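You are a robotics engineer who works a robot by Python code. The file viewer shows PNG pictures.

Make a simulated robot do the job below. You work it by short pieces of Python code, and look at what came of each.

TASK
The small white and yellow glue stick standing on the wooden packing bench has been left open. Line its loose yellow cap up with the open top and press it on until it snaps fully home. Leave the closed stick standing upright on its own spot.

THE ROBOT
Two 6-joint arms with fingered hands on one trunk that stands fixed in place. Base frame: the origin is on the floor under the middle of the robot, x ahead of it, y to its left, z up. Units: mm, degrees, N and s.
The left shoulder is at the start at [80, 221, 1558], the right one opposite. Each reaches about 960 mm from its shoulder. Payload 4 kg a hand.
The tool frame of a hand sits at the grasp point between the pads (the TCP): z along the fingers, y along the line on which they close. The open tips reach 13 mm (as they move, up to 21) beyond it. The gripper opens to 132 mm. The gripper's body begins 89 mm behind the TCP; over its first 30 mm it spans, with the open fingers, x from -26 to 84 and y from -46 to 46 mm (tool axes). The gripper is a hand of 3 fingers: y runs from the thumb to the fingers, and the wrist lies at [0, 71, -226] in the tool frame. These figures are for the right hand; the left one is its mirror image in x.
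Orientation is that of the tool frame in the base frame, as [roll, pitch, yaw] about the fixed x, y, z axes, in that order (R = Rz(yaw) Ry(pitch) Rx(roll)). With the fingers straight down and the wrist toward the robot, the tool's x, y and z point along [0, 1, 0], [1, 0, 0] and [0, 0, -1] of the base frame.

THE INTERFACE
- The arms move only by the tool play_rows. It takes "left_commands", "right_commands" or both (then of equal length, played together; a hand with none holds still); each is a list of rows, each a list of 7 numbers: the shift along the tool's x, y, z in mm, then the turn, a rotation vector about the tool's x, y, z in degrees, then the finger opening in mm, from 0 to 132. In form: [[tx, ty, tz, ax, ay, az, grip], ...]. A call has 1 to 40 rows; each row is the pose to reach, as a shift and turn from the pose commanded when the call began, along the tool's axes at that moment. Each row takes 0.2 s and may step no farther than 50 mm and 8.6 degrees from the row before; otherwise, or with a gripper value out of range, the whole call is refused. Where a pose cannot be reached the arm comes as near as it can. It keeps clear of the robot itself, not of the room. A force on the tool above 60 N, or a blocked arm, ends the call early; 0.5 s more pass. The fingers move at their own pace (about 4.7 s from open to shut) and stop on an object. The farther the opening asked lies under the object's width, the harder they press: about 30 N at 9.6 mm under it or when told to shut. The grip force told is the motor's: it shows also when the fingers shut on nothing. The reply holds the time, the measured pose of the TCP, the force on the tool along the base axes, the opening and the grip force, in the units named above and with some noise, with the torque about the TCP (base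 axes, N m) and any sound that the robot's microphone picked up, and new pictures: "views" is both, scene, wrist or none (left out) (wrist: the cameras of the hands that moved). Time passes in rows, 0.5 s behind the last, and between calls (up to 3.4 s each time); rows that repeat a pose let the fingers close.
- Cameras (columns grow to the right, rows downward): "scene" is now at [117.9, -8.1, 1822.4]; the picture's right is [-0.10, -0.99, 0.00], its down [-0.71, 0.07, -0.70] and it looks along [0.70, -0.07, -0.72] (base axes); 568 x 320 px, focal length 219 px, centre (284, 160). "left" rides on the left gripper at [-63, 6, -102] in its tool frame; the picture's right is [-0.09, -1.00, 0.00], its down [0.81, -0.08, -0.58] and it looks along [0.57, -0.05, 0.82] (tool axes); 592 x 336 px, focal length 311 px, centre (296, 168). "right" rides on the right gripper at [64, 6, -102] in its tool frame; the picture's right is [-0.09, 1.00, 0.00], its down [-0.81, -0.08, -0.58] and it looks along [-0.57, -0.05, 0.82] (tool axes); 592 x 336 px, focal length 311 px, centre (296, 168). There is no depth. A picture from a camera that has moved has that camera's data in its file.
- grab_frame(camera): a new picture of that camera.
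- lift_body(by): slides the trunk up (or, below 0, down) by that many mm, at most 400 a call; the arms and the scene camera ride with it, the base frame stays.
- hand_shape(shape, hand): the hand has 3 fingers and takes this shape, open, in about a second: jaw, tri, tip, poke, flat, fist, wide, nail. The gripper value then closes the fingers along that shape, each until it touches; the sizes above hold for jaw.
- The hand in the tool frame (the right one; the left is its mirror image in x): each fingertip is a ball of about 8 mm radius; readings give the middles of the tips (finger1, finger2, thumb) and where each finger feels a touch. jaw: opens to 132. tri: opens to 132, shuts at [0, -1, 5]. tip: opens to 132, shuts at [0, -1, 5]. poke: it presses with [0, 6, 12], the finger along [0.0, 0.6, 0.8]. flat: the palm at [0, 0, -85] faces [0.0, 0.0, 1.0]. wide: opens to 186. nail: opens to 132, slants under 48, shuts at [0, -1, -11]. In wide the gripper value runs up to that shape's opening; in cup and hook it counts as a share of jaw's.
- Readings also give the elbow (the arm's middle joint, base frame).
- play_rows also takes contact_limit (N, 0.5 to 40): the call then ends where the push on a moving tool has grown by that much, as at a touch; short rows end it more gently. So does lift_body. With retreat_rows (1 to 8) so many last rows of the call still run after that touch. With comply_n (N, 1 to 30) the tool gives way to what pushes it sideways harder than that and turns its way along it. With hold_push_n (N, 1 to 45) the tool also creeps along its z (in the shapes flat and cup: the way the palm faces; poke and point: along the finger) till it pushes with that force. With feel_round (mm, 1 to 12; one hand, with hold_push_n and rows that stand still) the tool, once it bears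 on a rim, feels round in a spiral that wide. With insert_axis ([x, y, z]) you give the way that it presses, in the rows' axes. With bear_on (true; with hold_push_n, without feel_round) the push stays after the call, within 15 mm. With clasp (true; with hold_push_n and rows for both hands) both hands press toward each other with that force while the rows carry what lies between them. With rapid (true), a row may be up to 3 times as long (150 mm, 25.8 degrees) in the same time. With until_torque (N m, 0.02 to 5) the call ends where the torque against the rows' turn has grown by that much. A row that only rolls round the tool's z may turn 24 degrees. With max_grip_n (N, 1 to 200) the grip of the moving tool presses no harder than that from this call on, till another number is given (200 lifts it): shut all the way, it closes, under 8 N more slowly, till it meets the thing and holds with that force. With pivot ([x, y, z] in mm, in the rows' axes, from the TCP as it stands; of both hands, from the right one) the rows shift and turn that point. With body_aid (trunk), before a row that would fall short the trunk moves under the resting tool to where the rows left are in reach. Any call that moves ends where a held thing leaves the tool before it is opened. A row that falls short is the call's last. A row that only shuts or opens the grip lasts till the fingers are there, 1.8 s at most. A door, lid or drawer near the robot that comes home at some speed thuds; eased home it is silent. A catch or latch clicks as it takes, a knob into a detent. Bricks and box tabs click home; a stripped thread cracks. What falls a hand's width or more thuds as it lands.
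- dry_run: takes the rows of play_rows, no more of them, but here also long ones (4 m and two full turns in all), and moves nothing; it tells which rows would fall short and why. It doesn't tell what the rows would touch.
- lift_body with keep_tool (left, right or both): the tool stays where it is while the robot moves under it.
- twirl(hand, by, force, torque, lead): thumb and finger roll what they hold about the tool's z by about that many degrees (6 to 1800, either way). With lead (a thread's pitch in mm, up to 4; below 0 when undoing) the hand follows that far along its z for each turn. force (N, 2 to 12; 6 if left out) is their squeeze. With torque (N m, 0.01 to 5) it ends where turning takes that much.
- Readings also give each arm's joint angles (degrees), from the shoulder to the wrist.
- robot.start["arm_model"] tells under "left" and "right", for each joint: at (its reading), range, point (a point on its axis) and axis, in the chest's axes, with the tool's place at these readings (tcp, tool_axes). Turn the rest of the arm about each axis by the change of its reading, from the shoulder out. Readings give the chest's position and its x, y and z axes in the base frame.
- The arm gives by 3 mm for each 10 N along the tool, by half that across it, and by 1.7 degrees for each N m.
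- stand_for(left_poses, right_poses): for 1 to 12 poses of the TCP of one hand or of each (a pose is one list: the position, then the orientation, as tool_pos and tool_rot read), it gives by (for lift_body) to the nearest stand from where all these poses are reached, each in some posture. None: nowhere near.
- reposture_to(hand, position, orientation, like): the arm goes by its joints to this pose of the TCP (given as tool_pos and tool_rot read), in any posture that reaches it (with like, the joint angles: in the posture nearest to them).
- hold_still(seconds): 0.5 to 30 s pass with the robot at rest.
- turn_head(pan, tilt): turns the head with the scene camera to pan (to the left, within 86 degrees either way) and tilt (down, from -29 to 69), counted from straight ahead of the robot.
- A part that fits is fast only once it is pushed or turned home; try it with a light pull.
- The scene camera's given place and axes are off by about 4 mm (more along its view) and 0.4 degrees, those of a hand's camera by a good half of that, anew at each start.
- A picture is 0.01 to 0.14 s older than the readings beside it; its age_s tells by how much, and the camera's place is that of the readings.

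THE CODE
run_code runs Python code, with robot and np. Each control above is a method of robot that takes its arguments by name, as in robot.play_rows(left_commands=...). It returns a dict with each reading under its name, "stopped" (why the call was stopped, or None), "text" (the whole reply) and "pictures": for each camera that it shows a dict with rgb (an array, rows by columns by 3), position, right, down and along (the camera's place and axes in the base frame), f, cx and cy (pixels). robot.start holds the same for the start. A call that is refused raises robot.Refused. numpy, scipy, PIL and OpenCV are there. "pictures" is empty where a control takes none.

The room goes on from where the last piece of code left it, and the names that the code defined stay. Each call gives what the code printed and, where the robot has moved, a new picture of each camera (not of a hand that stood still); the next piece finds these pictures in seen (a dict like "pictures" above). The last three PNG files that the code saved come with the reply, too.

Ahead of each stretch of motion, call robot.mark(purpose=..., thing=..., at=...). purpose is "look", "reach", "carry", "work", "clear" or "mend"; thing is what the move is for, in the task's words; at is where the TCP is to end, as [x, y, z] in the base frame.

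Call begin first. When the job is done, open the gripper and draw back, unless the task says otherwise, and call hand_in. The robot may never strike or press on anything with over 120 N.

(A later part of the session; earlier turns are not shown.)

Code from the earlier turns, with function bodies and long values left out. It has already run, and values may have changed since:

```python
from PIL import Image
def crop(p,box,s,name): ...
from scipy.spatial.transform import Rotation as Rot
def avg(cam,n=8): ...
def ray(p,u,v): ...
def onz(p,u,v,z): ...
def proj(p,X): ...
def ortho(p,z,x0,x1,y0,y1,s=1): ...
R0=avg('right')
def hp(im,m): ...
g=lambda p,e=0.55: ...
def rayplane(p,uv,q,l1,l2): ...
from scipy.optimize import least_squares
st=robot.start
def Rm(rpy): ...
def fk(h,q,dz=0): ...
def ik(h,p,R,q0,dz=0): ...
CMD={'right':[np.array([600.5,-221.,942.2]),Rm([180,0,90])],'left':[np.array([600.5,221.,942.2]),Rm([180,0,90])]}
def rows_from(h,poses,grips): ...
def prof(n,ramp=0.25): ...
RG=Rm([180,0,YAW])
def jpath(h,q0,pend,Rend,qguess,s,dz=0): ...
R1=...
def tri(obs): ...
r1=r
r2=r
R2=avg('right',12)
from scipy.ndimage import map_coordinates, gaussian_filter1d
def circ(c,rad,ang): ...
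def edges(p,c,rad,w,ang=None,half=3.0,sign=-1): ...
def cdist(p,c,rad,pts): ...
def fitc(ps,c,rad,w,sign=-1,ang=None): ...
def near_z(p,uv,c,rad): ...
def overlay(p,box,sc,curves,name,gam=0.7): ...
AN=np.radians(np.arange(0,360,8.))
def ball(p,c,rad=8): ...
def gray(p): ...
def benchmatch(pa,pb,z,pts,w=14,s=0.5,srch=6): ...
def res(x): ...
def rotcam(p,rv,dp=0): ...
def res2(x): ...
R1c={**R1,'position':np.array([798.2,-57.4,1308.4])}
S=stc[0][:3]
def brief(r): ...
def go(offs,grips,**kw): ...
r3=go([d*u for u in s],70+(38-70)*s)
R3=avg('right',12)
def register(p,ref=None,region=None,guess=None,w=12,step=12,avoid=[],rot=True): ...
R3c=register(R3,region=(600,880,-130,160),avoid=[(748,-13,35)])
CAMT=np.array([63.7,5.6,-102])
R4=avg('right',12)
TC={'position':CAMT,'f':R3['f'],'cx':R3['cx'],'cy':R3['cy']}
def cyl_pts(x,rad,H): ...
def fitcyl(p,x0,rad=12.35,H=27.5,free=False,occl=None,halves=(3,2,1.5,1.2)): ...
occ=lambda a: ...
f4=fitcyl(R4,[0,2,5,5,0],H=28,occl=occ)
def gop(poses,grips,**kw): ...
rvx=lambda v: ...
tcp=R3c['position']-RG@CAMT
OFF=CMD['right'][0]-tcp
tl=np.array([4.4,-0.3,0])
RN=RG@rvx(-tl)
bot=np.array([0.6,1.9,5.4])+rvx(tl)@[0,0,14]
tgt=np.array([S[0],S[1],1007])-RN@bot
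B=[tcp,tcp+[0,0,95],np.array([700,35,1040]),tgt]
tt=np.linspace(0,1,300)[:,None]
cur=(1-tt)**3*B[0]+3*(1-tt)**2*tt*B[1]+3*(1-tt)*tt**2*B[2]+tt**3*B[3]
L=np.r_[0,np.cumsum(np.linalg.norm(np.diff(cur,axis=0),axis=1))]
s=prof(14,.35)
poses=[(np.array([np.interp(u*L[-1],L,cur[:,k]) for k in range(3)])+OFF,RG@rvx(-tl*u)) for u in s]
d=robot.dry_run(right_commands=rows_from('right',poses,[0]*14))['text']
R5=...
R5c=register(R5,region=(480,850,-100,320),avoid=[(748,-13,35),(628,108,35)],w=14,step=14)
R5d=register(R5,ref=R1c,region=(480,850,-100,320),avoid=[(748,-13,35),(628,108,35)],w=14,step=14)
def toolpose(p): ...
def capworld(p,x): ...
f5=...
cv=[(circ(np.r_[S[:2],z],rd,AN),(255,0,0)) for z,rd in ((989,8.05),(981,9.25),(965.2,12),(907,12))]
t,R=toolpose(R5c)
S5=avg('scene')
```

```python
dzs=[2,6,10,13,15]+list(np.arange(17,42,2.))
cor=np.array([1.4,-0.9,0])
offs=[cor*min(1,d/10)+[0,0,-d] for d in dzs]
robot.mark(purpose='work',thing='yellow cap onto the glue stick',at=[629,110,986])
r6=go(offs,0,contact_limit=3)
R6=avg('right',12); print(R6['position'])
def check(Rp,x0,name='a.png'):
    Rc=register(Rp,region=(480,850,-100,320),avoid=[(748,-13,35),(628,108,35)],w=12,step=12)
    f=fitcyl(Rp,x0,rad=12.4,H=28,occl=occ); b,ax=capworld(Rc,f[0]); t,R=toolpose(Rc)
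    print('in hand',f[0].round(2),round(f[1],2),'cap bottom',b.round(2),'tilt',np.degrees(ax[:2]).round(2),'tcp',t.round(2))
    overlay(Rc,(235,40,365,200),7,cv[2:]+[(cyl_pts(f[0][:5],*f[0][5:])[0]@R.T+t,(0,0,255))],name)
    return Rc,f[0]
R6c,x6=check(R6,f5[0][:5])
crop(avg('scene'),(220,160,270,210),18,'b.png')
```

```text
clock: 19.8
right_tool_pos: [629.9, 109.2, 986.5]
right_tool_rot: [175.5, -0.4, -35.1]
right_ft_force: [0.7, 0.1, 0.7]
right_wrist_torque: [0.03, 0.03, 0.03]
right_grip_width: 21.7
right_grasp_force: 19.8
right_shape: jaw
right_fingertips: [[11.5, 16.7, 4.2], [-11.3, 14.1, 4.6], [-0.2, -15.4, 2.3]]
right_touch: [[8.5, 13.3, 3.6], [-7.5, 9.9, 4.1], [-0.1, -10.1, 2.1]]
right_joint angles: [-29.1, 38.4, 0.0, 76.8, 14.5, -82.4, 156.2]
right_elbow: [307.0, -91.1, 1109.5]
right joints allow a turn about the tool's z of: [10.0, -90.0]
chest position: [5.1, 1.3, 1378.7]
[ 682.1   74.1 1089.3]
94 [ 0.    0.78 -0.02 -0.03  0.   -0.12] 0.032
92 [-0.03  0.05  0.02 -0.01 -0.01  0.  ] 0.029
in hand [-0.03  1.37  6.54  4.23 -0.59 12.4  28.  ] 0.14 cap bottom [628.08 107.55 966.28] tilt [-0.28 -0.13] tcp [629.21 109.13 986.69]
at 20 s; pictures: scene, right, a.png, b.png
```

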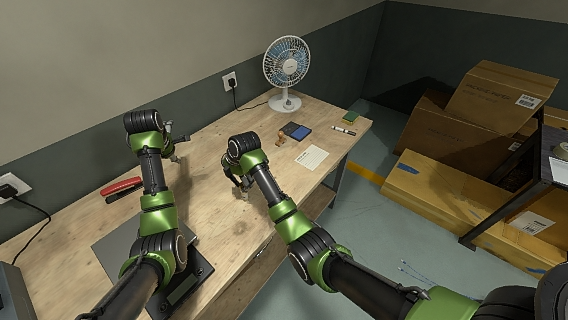

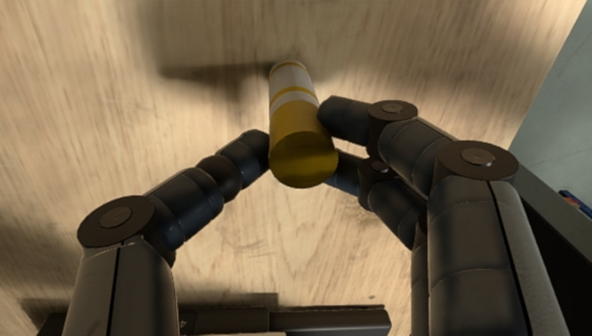

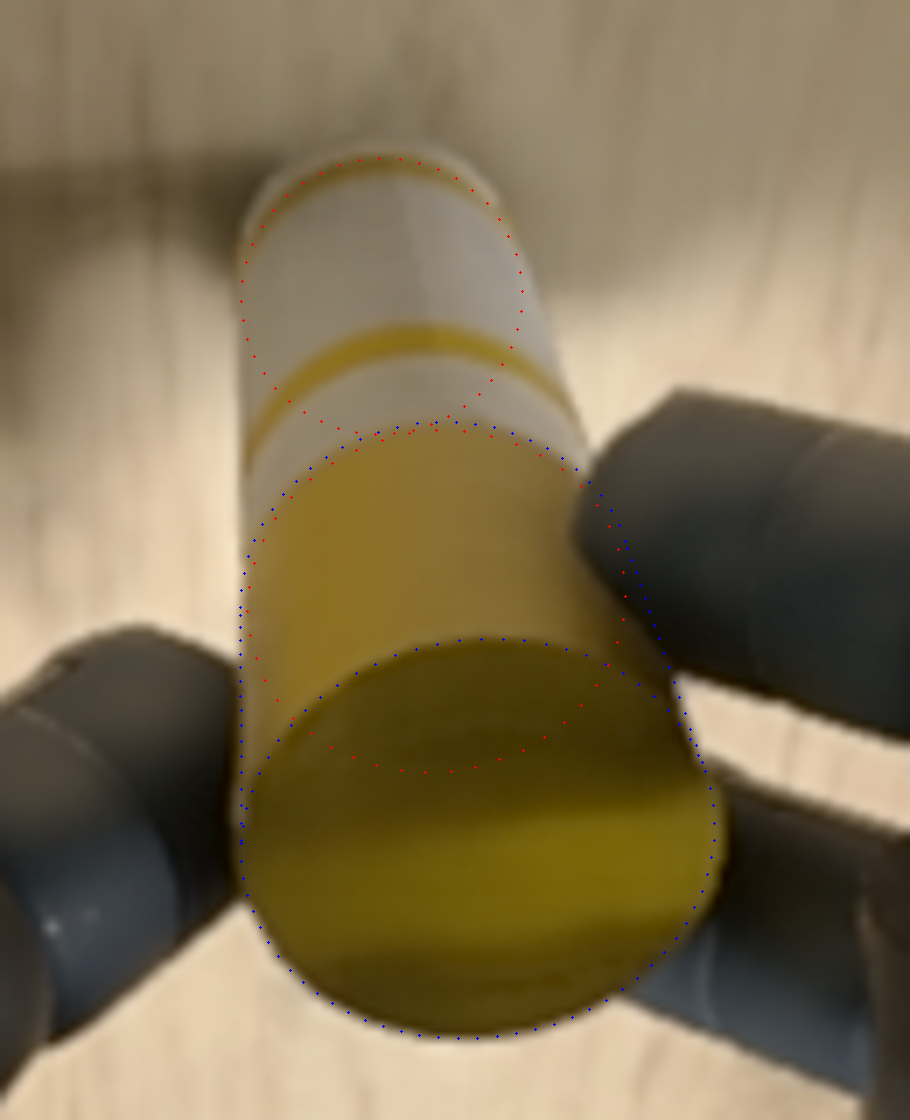

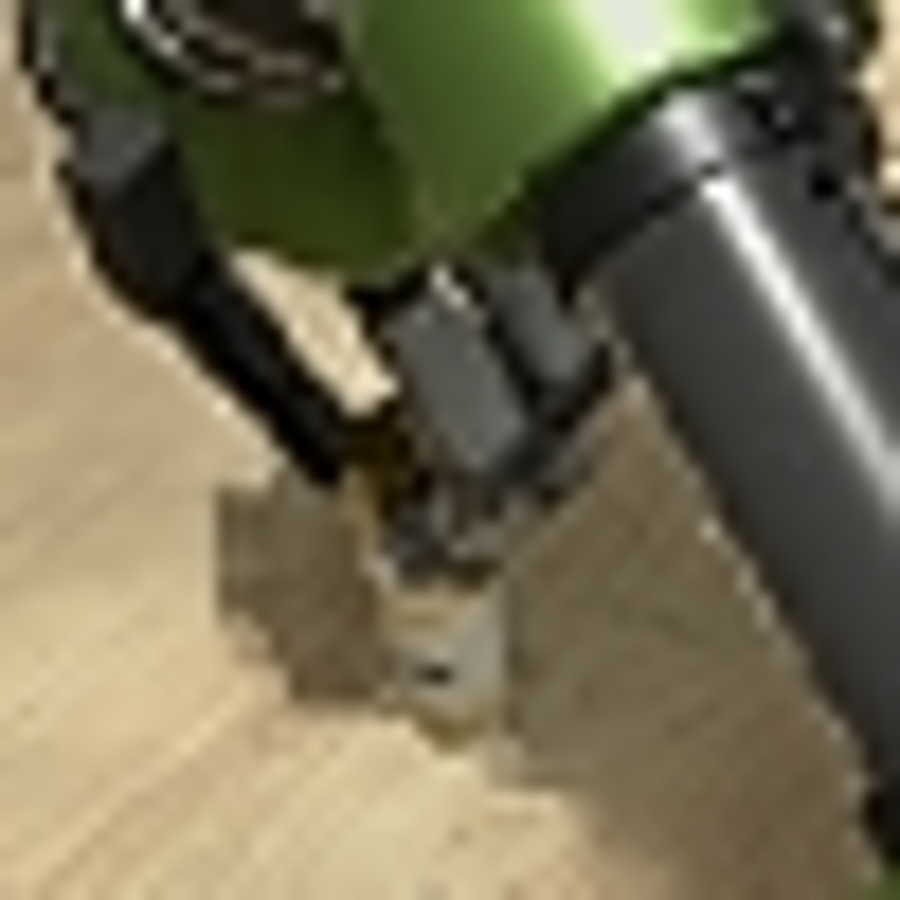

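```python
robot.mark(purpose='work',thing='yellow cap, press until it snaps home',at=[630,109,983])
r7=go([[0,0,-d] for d in np.arange(1,10.1,1)],0,contact_limit=20)
R7=avg('right',12); R7c,x7=check(R7,x6[:5])
crop(avg('scene'),(220,160,270,210),18,'b.png')
```

```text
clock: 22.0
right_tool_pos: [631.8, 109.6, 984.6]
right_tool_rot: [175.9, -0.5, -35.1]
right_ft_force: [-1.3, -1.1, 14.4]
right_wrist_torque: [0.03, 0.0, -0.02]
right_grip_width: 22.4
right_grasp_force: 20.4
right_shape: jaw
right_fingertips: [[11.5, 16.7, 4.2], [-11.3, 14.1, 4.6], [-0.2, -15.4, 2.3]]
right_touch: [[9.6, 13.3, 2.6], [-8.4, 9.8, 4.3], [0.0, -9.5, 2.6]]
right_joint angles: [-29.1, 38.3, 0.0, 76.2, 14.6, -81.5, 156.0]
right_elbow: [307.0, -91.1, 1109.5]
right joints allow a turn about the tool's z of: [10.0, -100.0]
chest position: [2.7, 1.1, 1379.9]
heard: snap
90 [-0.15 -0.18  0.2  -0.03 -0.04  0.05] 0.037
92 [-0.03  0.02 -0.   -0.   -0.   -0.  ] 0.026
in hand [-2.00e-02  1.59e+00  5.02e+00  4.00e+00 -4.80e-01  1.24e+01  2.80e+01] 0.17 cap bottom [628.24 108.31 965.07] tilt [-0.09 -0.24] tcp [629.36 109.99 983.97]
at 22 s; pictures: scene, a.png, b.png
```

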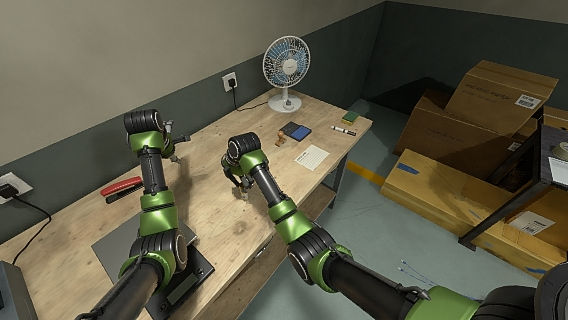

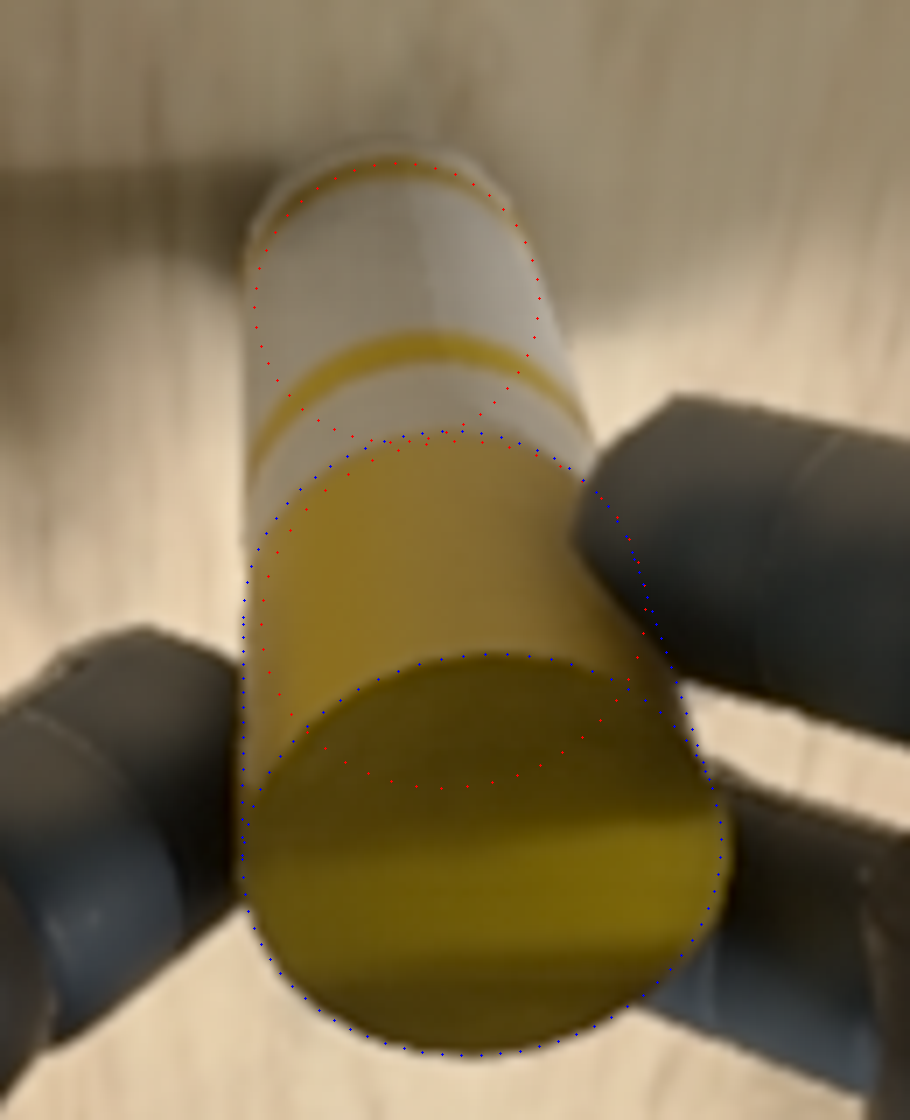

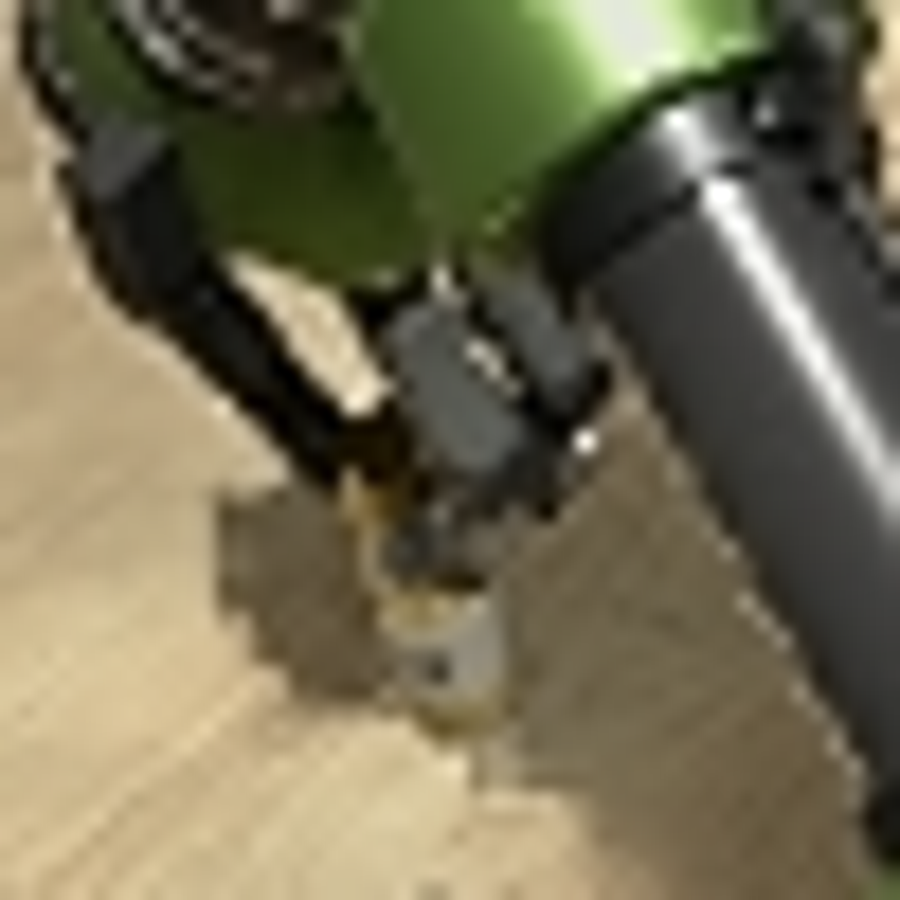

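```python
robot.mark(purpose='work',thing='yellow cap, light pull to check it holds',at=[630,109,990])
r8=go([[0,0,d] for d in (3,7,11,13.5)],0)
R8=avg('right',12); R8c,x8=check(R8,x7[:5])
Image.fromarray(np.hstack([(255*(p['rgb'][40:200,245:355]/255)**.7).astype(np.uint8) for p in (R6,R7,R8)])).resize((1650,800),Image.BICUBIC).save('b.png')
for p in (R6,R7,R8):
    y=(p['rgb'][...,0]-p['rgb'][...,2]); a=y[83:95,293:299].mean(1); a=a-a.min(); b=y[96:108,296:302].mean(1); gb=np.diff(b).clip(0)**2
    print('band row',83.5+(a*np.arange(12)).sum()/a.sum(),'cap rim row',97+(gb*np.arange(11)).sum()/gb.sum())
```

```text
clock: 23.4
right_tool_pos: [629.5, 108.6, 989.2]
right_tool_rot: [175.5, -0.4, -35.0]
right_ft_force: [0.4, -0.1, -0.5]
right_wrist_torque: [0.01, -0.01, 0.0]
right_grip_width: 22.1
right_grasp_force: 20.2
right_shape: jaw
right_fingertips: [[11.5, 16.7, 4.2], [-11.3, 14.1, 4.6], [-0.2, -15.4, 2.3]]
right_touch: [[8.9, 12.3, 3.7], [-8.2, 11.1, 4.3], [-0.1, -9.6, 1.7]]
right_joint angles: [-29.1, 38.5, 0.0, 77.0, 14.4, -82.8, 156.4]
right_elbow: [310.3, -91.9, 1112.0]
right joints allow a turn about the tool's z of: [10.0, -90.0]
chest position: [4.9, 1.5, 1378.2]
89 [ 0.77  0.1  -0.1  -0.04 -0.03  0.02] 0.035
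93 [-0.03 -0.01  0.01  0.   -0.01  0.  ] 0.027
in hand [ 0.09  1.29  6.16  3.26  0.57 12.4  28.  ] 0.15 cap bottom [628.  107.2 969. ] tilt [ 0.07 -1.63] tcp [628.9  109.13 989.02]
band row 88.91768924991358 cap rim row 100.27064823778363
band row 89.8946388682055 cap rim row 101.61345620249155
band row 87.90334993209598 cap rim row 100.0205783366052
at 23 s; pictures: scene, right, a.png, b.png
```

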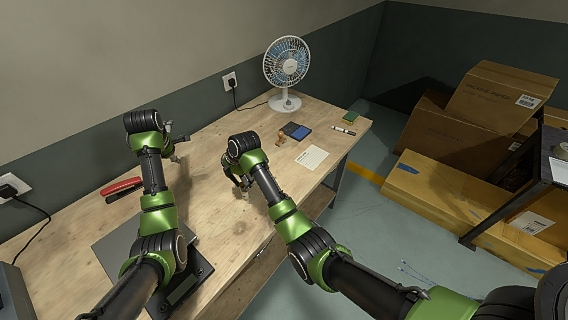

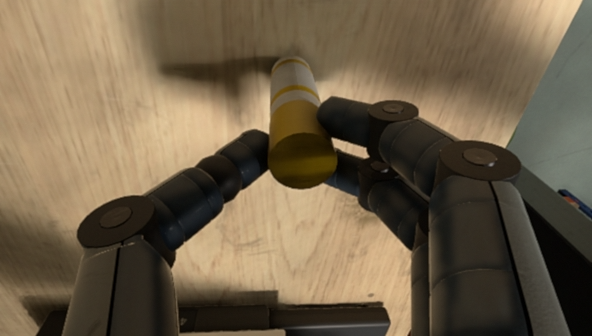

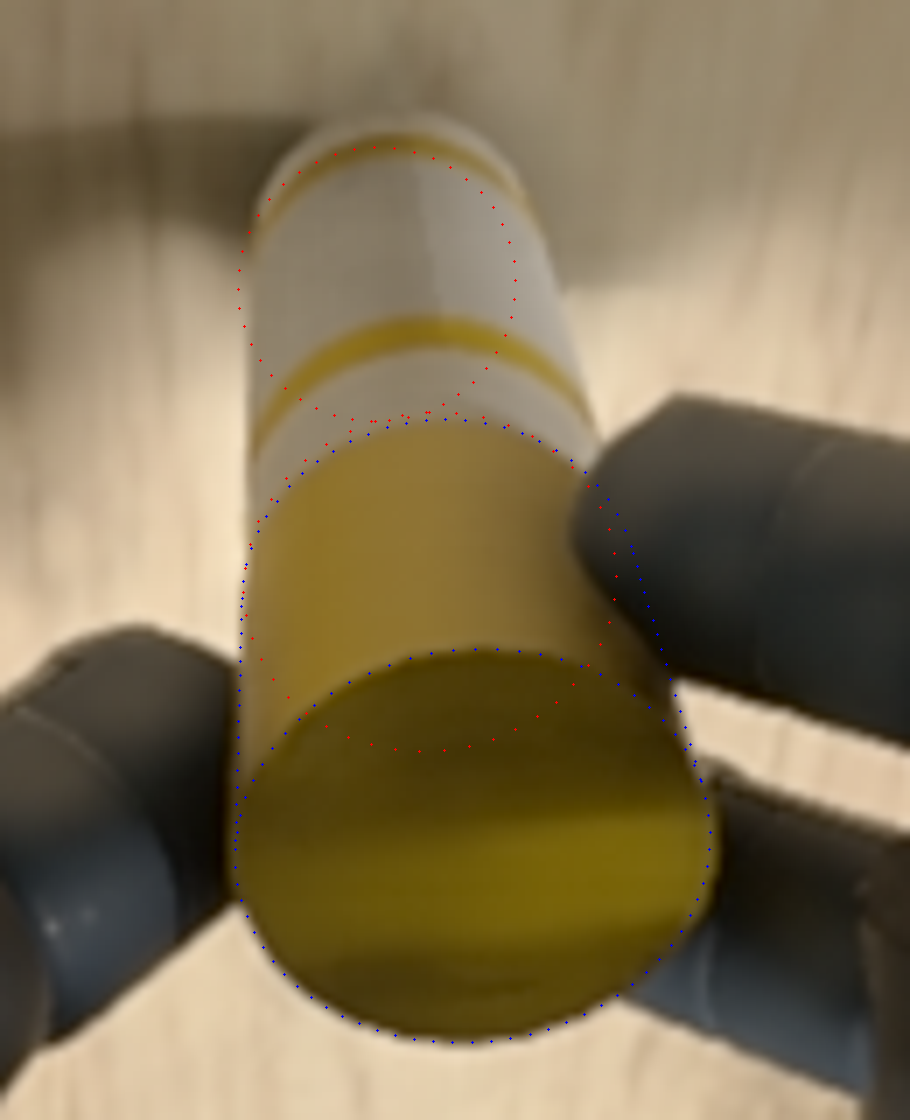

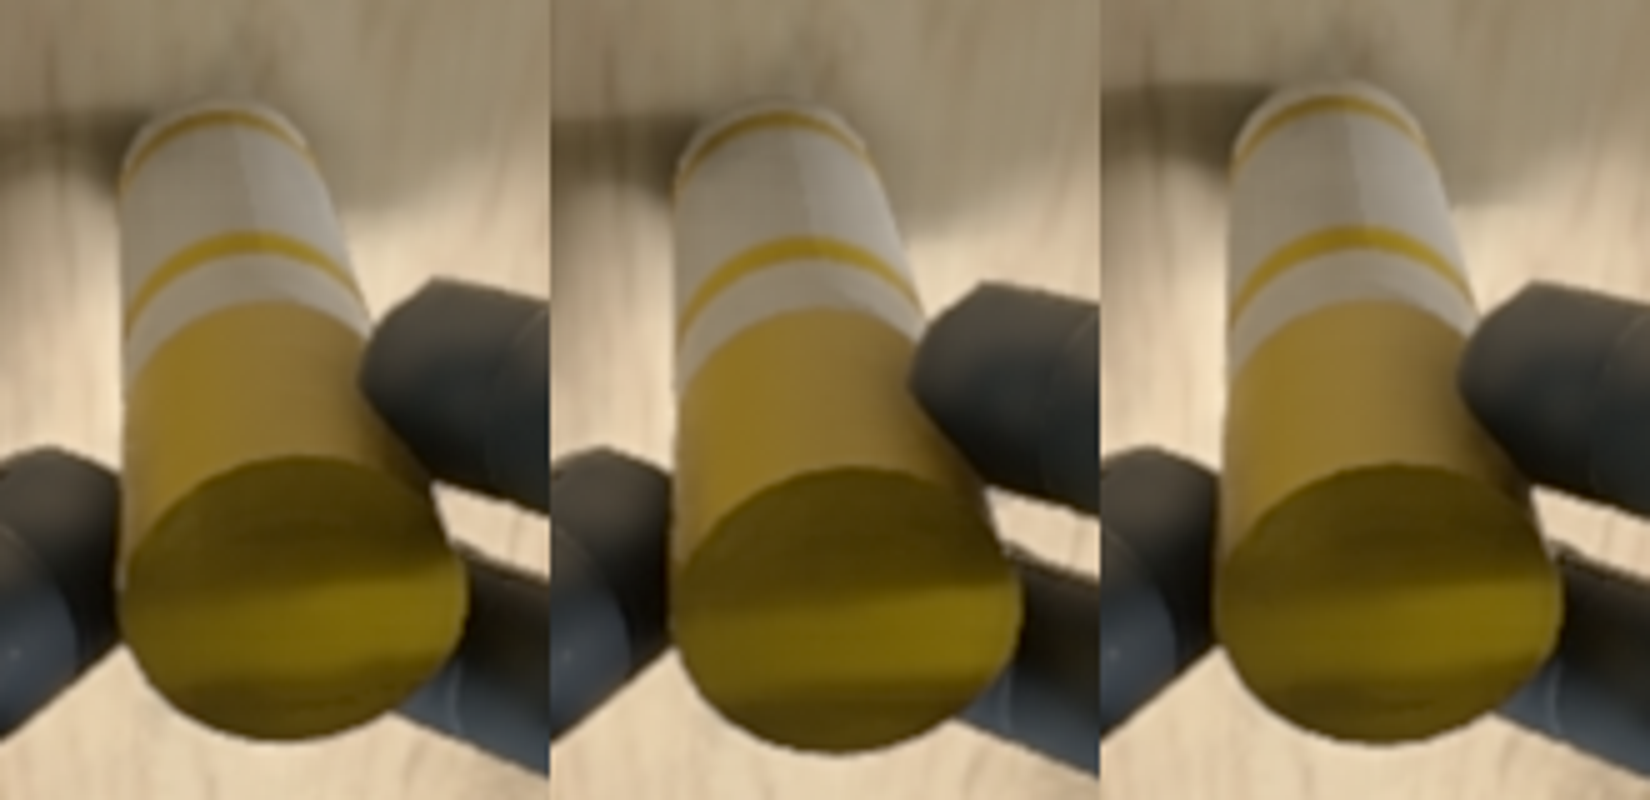

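```python
robot.mark(purpose='carry',thing='closed glue stick, back on its spot',at=[629,110,985])
r9=go([np.array([0,1.2,-5])*u for u in (.3,.6,.85,1)],0,contact_limit=2)
R9=avg('right',8); R9c,x9=check(R9,x8[:5])
```

```text
clock: 24.5
right_tool_pos: [628.9, 109.2, 985.9]
right_tool_rot: [175.5, -0.5, -35.0]
right_ft_force: [0.0, -0.4, 1.1]
right_wrist_torque: [-0.03, -0.04, 0.01]
right_grip_width: 22.1
right_grasp_force: 19.6
right_shape: jaw
right_fingertips: [[11.5, 16.7, 4.2], [-11.3, 14.1, 4.6], [-0.2, -15.4, 2.3]]
right_touch: [[9.5, 11.8, 3.8], [-8.3, 10.3, 4.3], [0.0, -10.4, 1.7]]
right_joint angles: [-29.2, 38.4, 0.0, 76.5, 14.4, -82.1, 156.3]
right_elbow: [308.7, -93.9, 1110.3]
right joints allow a turn about the tool's z of: [10.0, -100.0]
chest position: [4.8, 1.5, 1378.2]
91 [ 0.08  0.45 -0.14 -0.01 -0.04 -0.1 ] 0.033
91 [-0.04  0.02  0.01 -0.   -0.01 -0.  ] 0.027
in hand [ 0.11  1.33  5.97  3.15  1.02 12.4  28.  ] 0.17 cap bottom [627.99 108.89 965.6 ] tilt [ 0.43 -1.96] tcp [628.79 110.92 985.43]
at 25 s; pictures: scene, right, a.png
```

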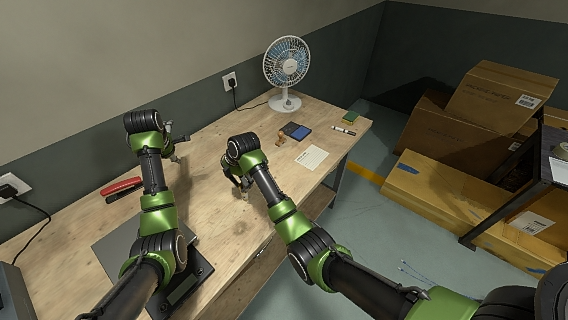

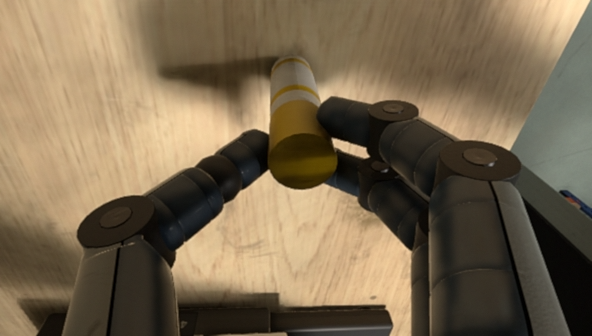

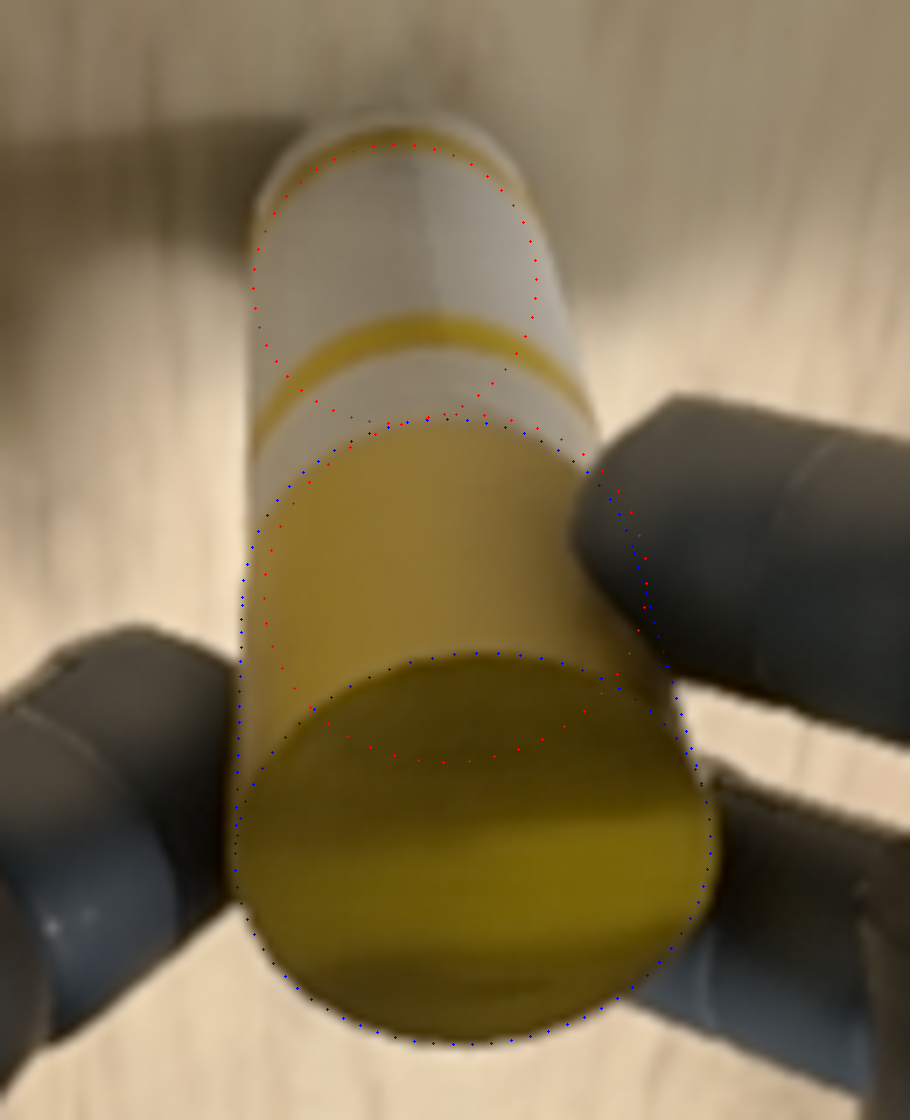

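```python
robot.mark(purpose='clear',thing='closed glue stick',at=[705,15,1070])
s=prof(10,.35)[:,None]; B=[np.zeros(3),np.array([0,0,75]),np.array([20,-25,85]),np.array([76,-95,85])]
path=3*(1-s)**2*s*B[1]+3*(1-s)*s**2*B[2]+s**3*B[3]
r10=go([[0,0,0]]*3+list(path),[25,31,44]+list(np.linspace(49,70,10)))
R10=avg('right',12)
R10c=register(R10,region=(480,850,-100,320),avoid=[(748,-13,35),(628,108,35)],w=12,step=12)
x,e=fitc([R10c],np.array([628.3,107,993]),12.4,[.5,.5,-1]); print(x,e)
crop(255*(R10['rgb']/255)**.7,(220,130,330,270),8,'a.png')
overlay(R10c,(220,130,330,270),8,cv[2:]+[(circ(np.r_[S[:2],993],12.4,AN),(0,0,255))],'c.png')
crop(avg('scene'),(215,160,285,215),14,'b.png')
```

```text
clock: 28.4
right_tool_pos: [706.6, 15.3, 1070.8]
right_tool_rot: [175.5, -0.4, -34.9]
right_ft_force: [-0.1, -1.2, 0.1]
right_wrist_torque: [0.0, -0.01, 0.0]
right_grip_width: 68.6
right_grasp_force: 0.2
right_shape: jaw
right_fingertips: [[12.2, 42.1, 4.4], [-11.5, 42.1, 4.9], [-0.7, -44.1, 4.2]]
right_joint angles: [-18.1, 48.7, 0.0, 72.1, 20.1, -90.7, 148.7]
right_elbow: [368.4, -125.9, 1158.2]
right joints allow a turn about the tool's z of: [20.0, -80.0]
chest position: [5.4, 1.1, 1378.2]
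345 [ 1.45  0.26  0.32 -0.02  0.   -0.08] 0.029
345 [-0.01 -0.    0.01  0.   -0.   -0.  ] 0.02
[ 733.97541813    4.47742351 1138.41496856    2.30151408] 0.3021750219230462
at 28 s; pictures: scene, right, a.png, c.png, b.png
```

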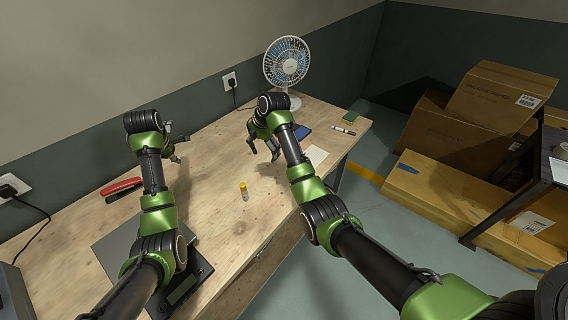

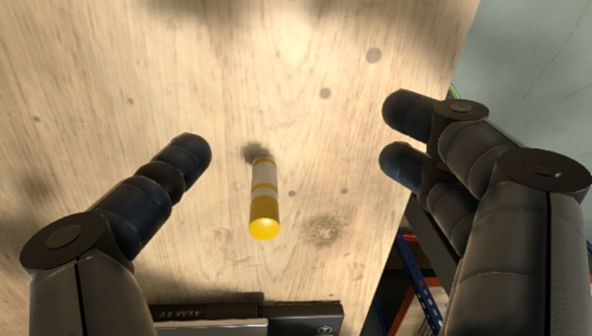

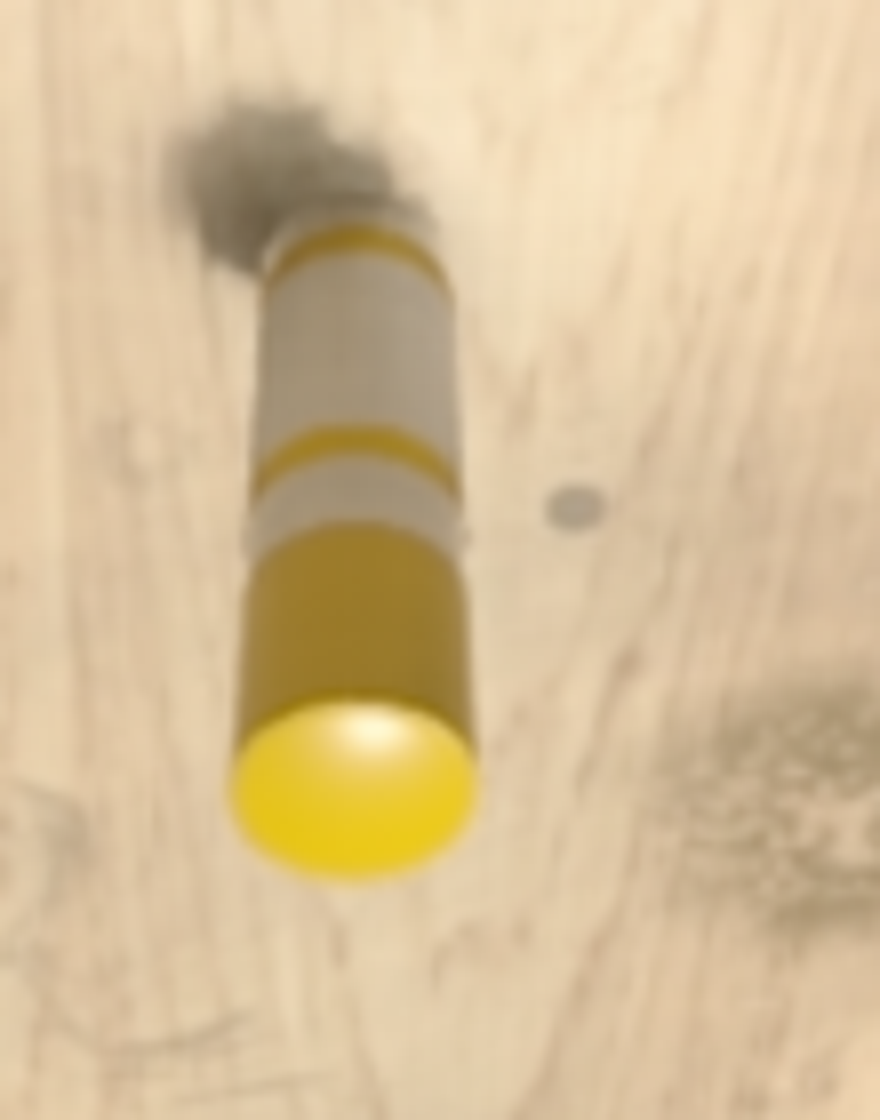

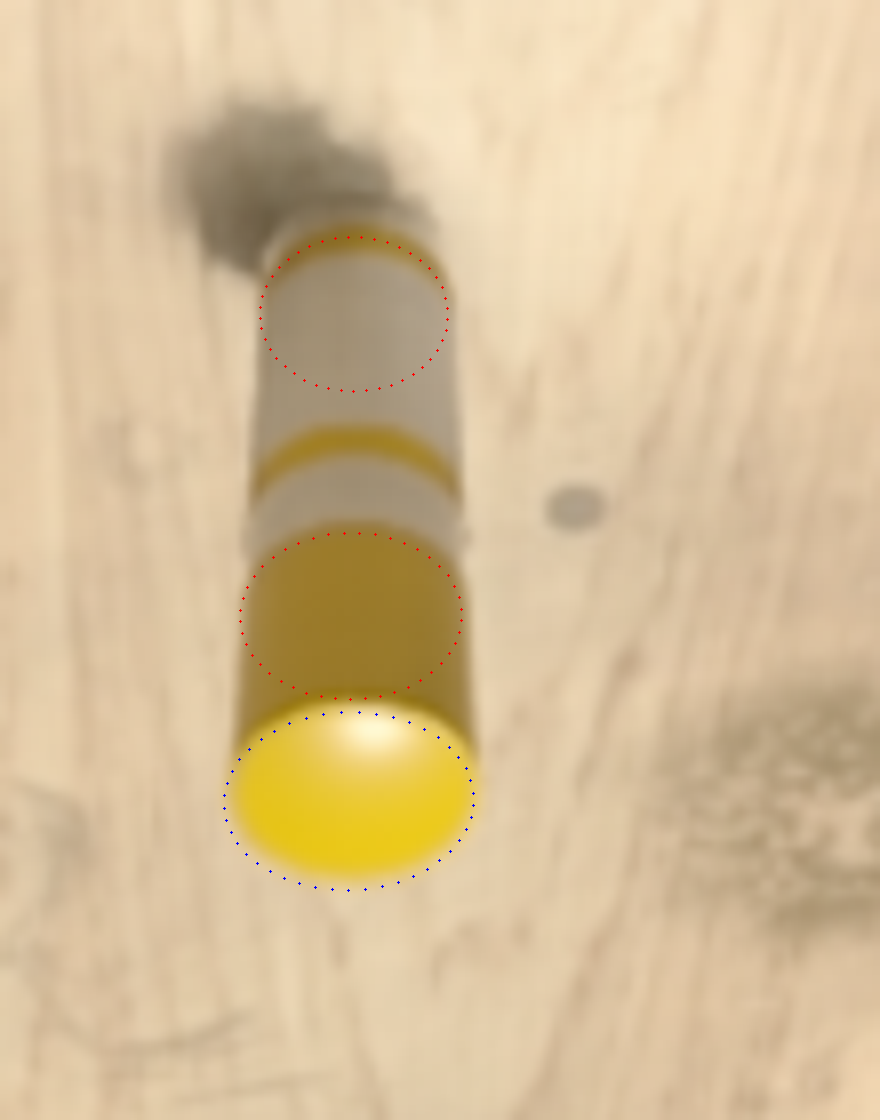

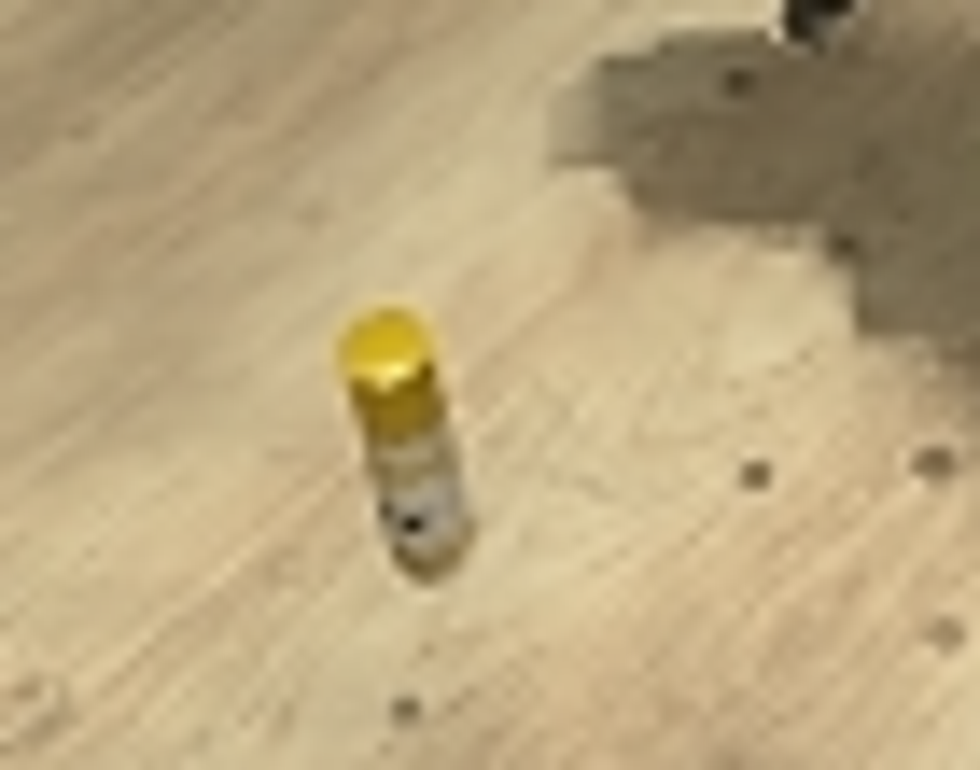

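Request:
hand_in()

```text
Handed in.
```

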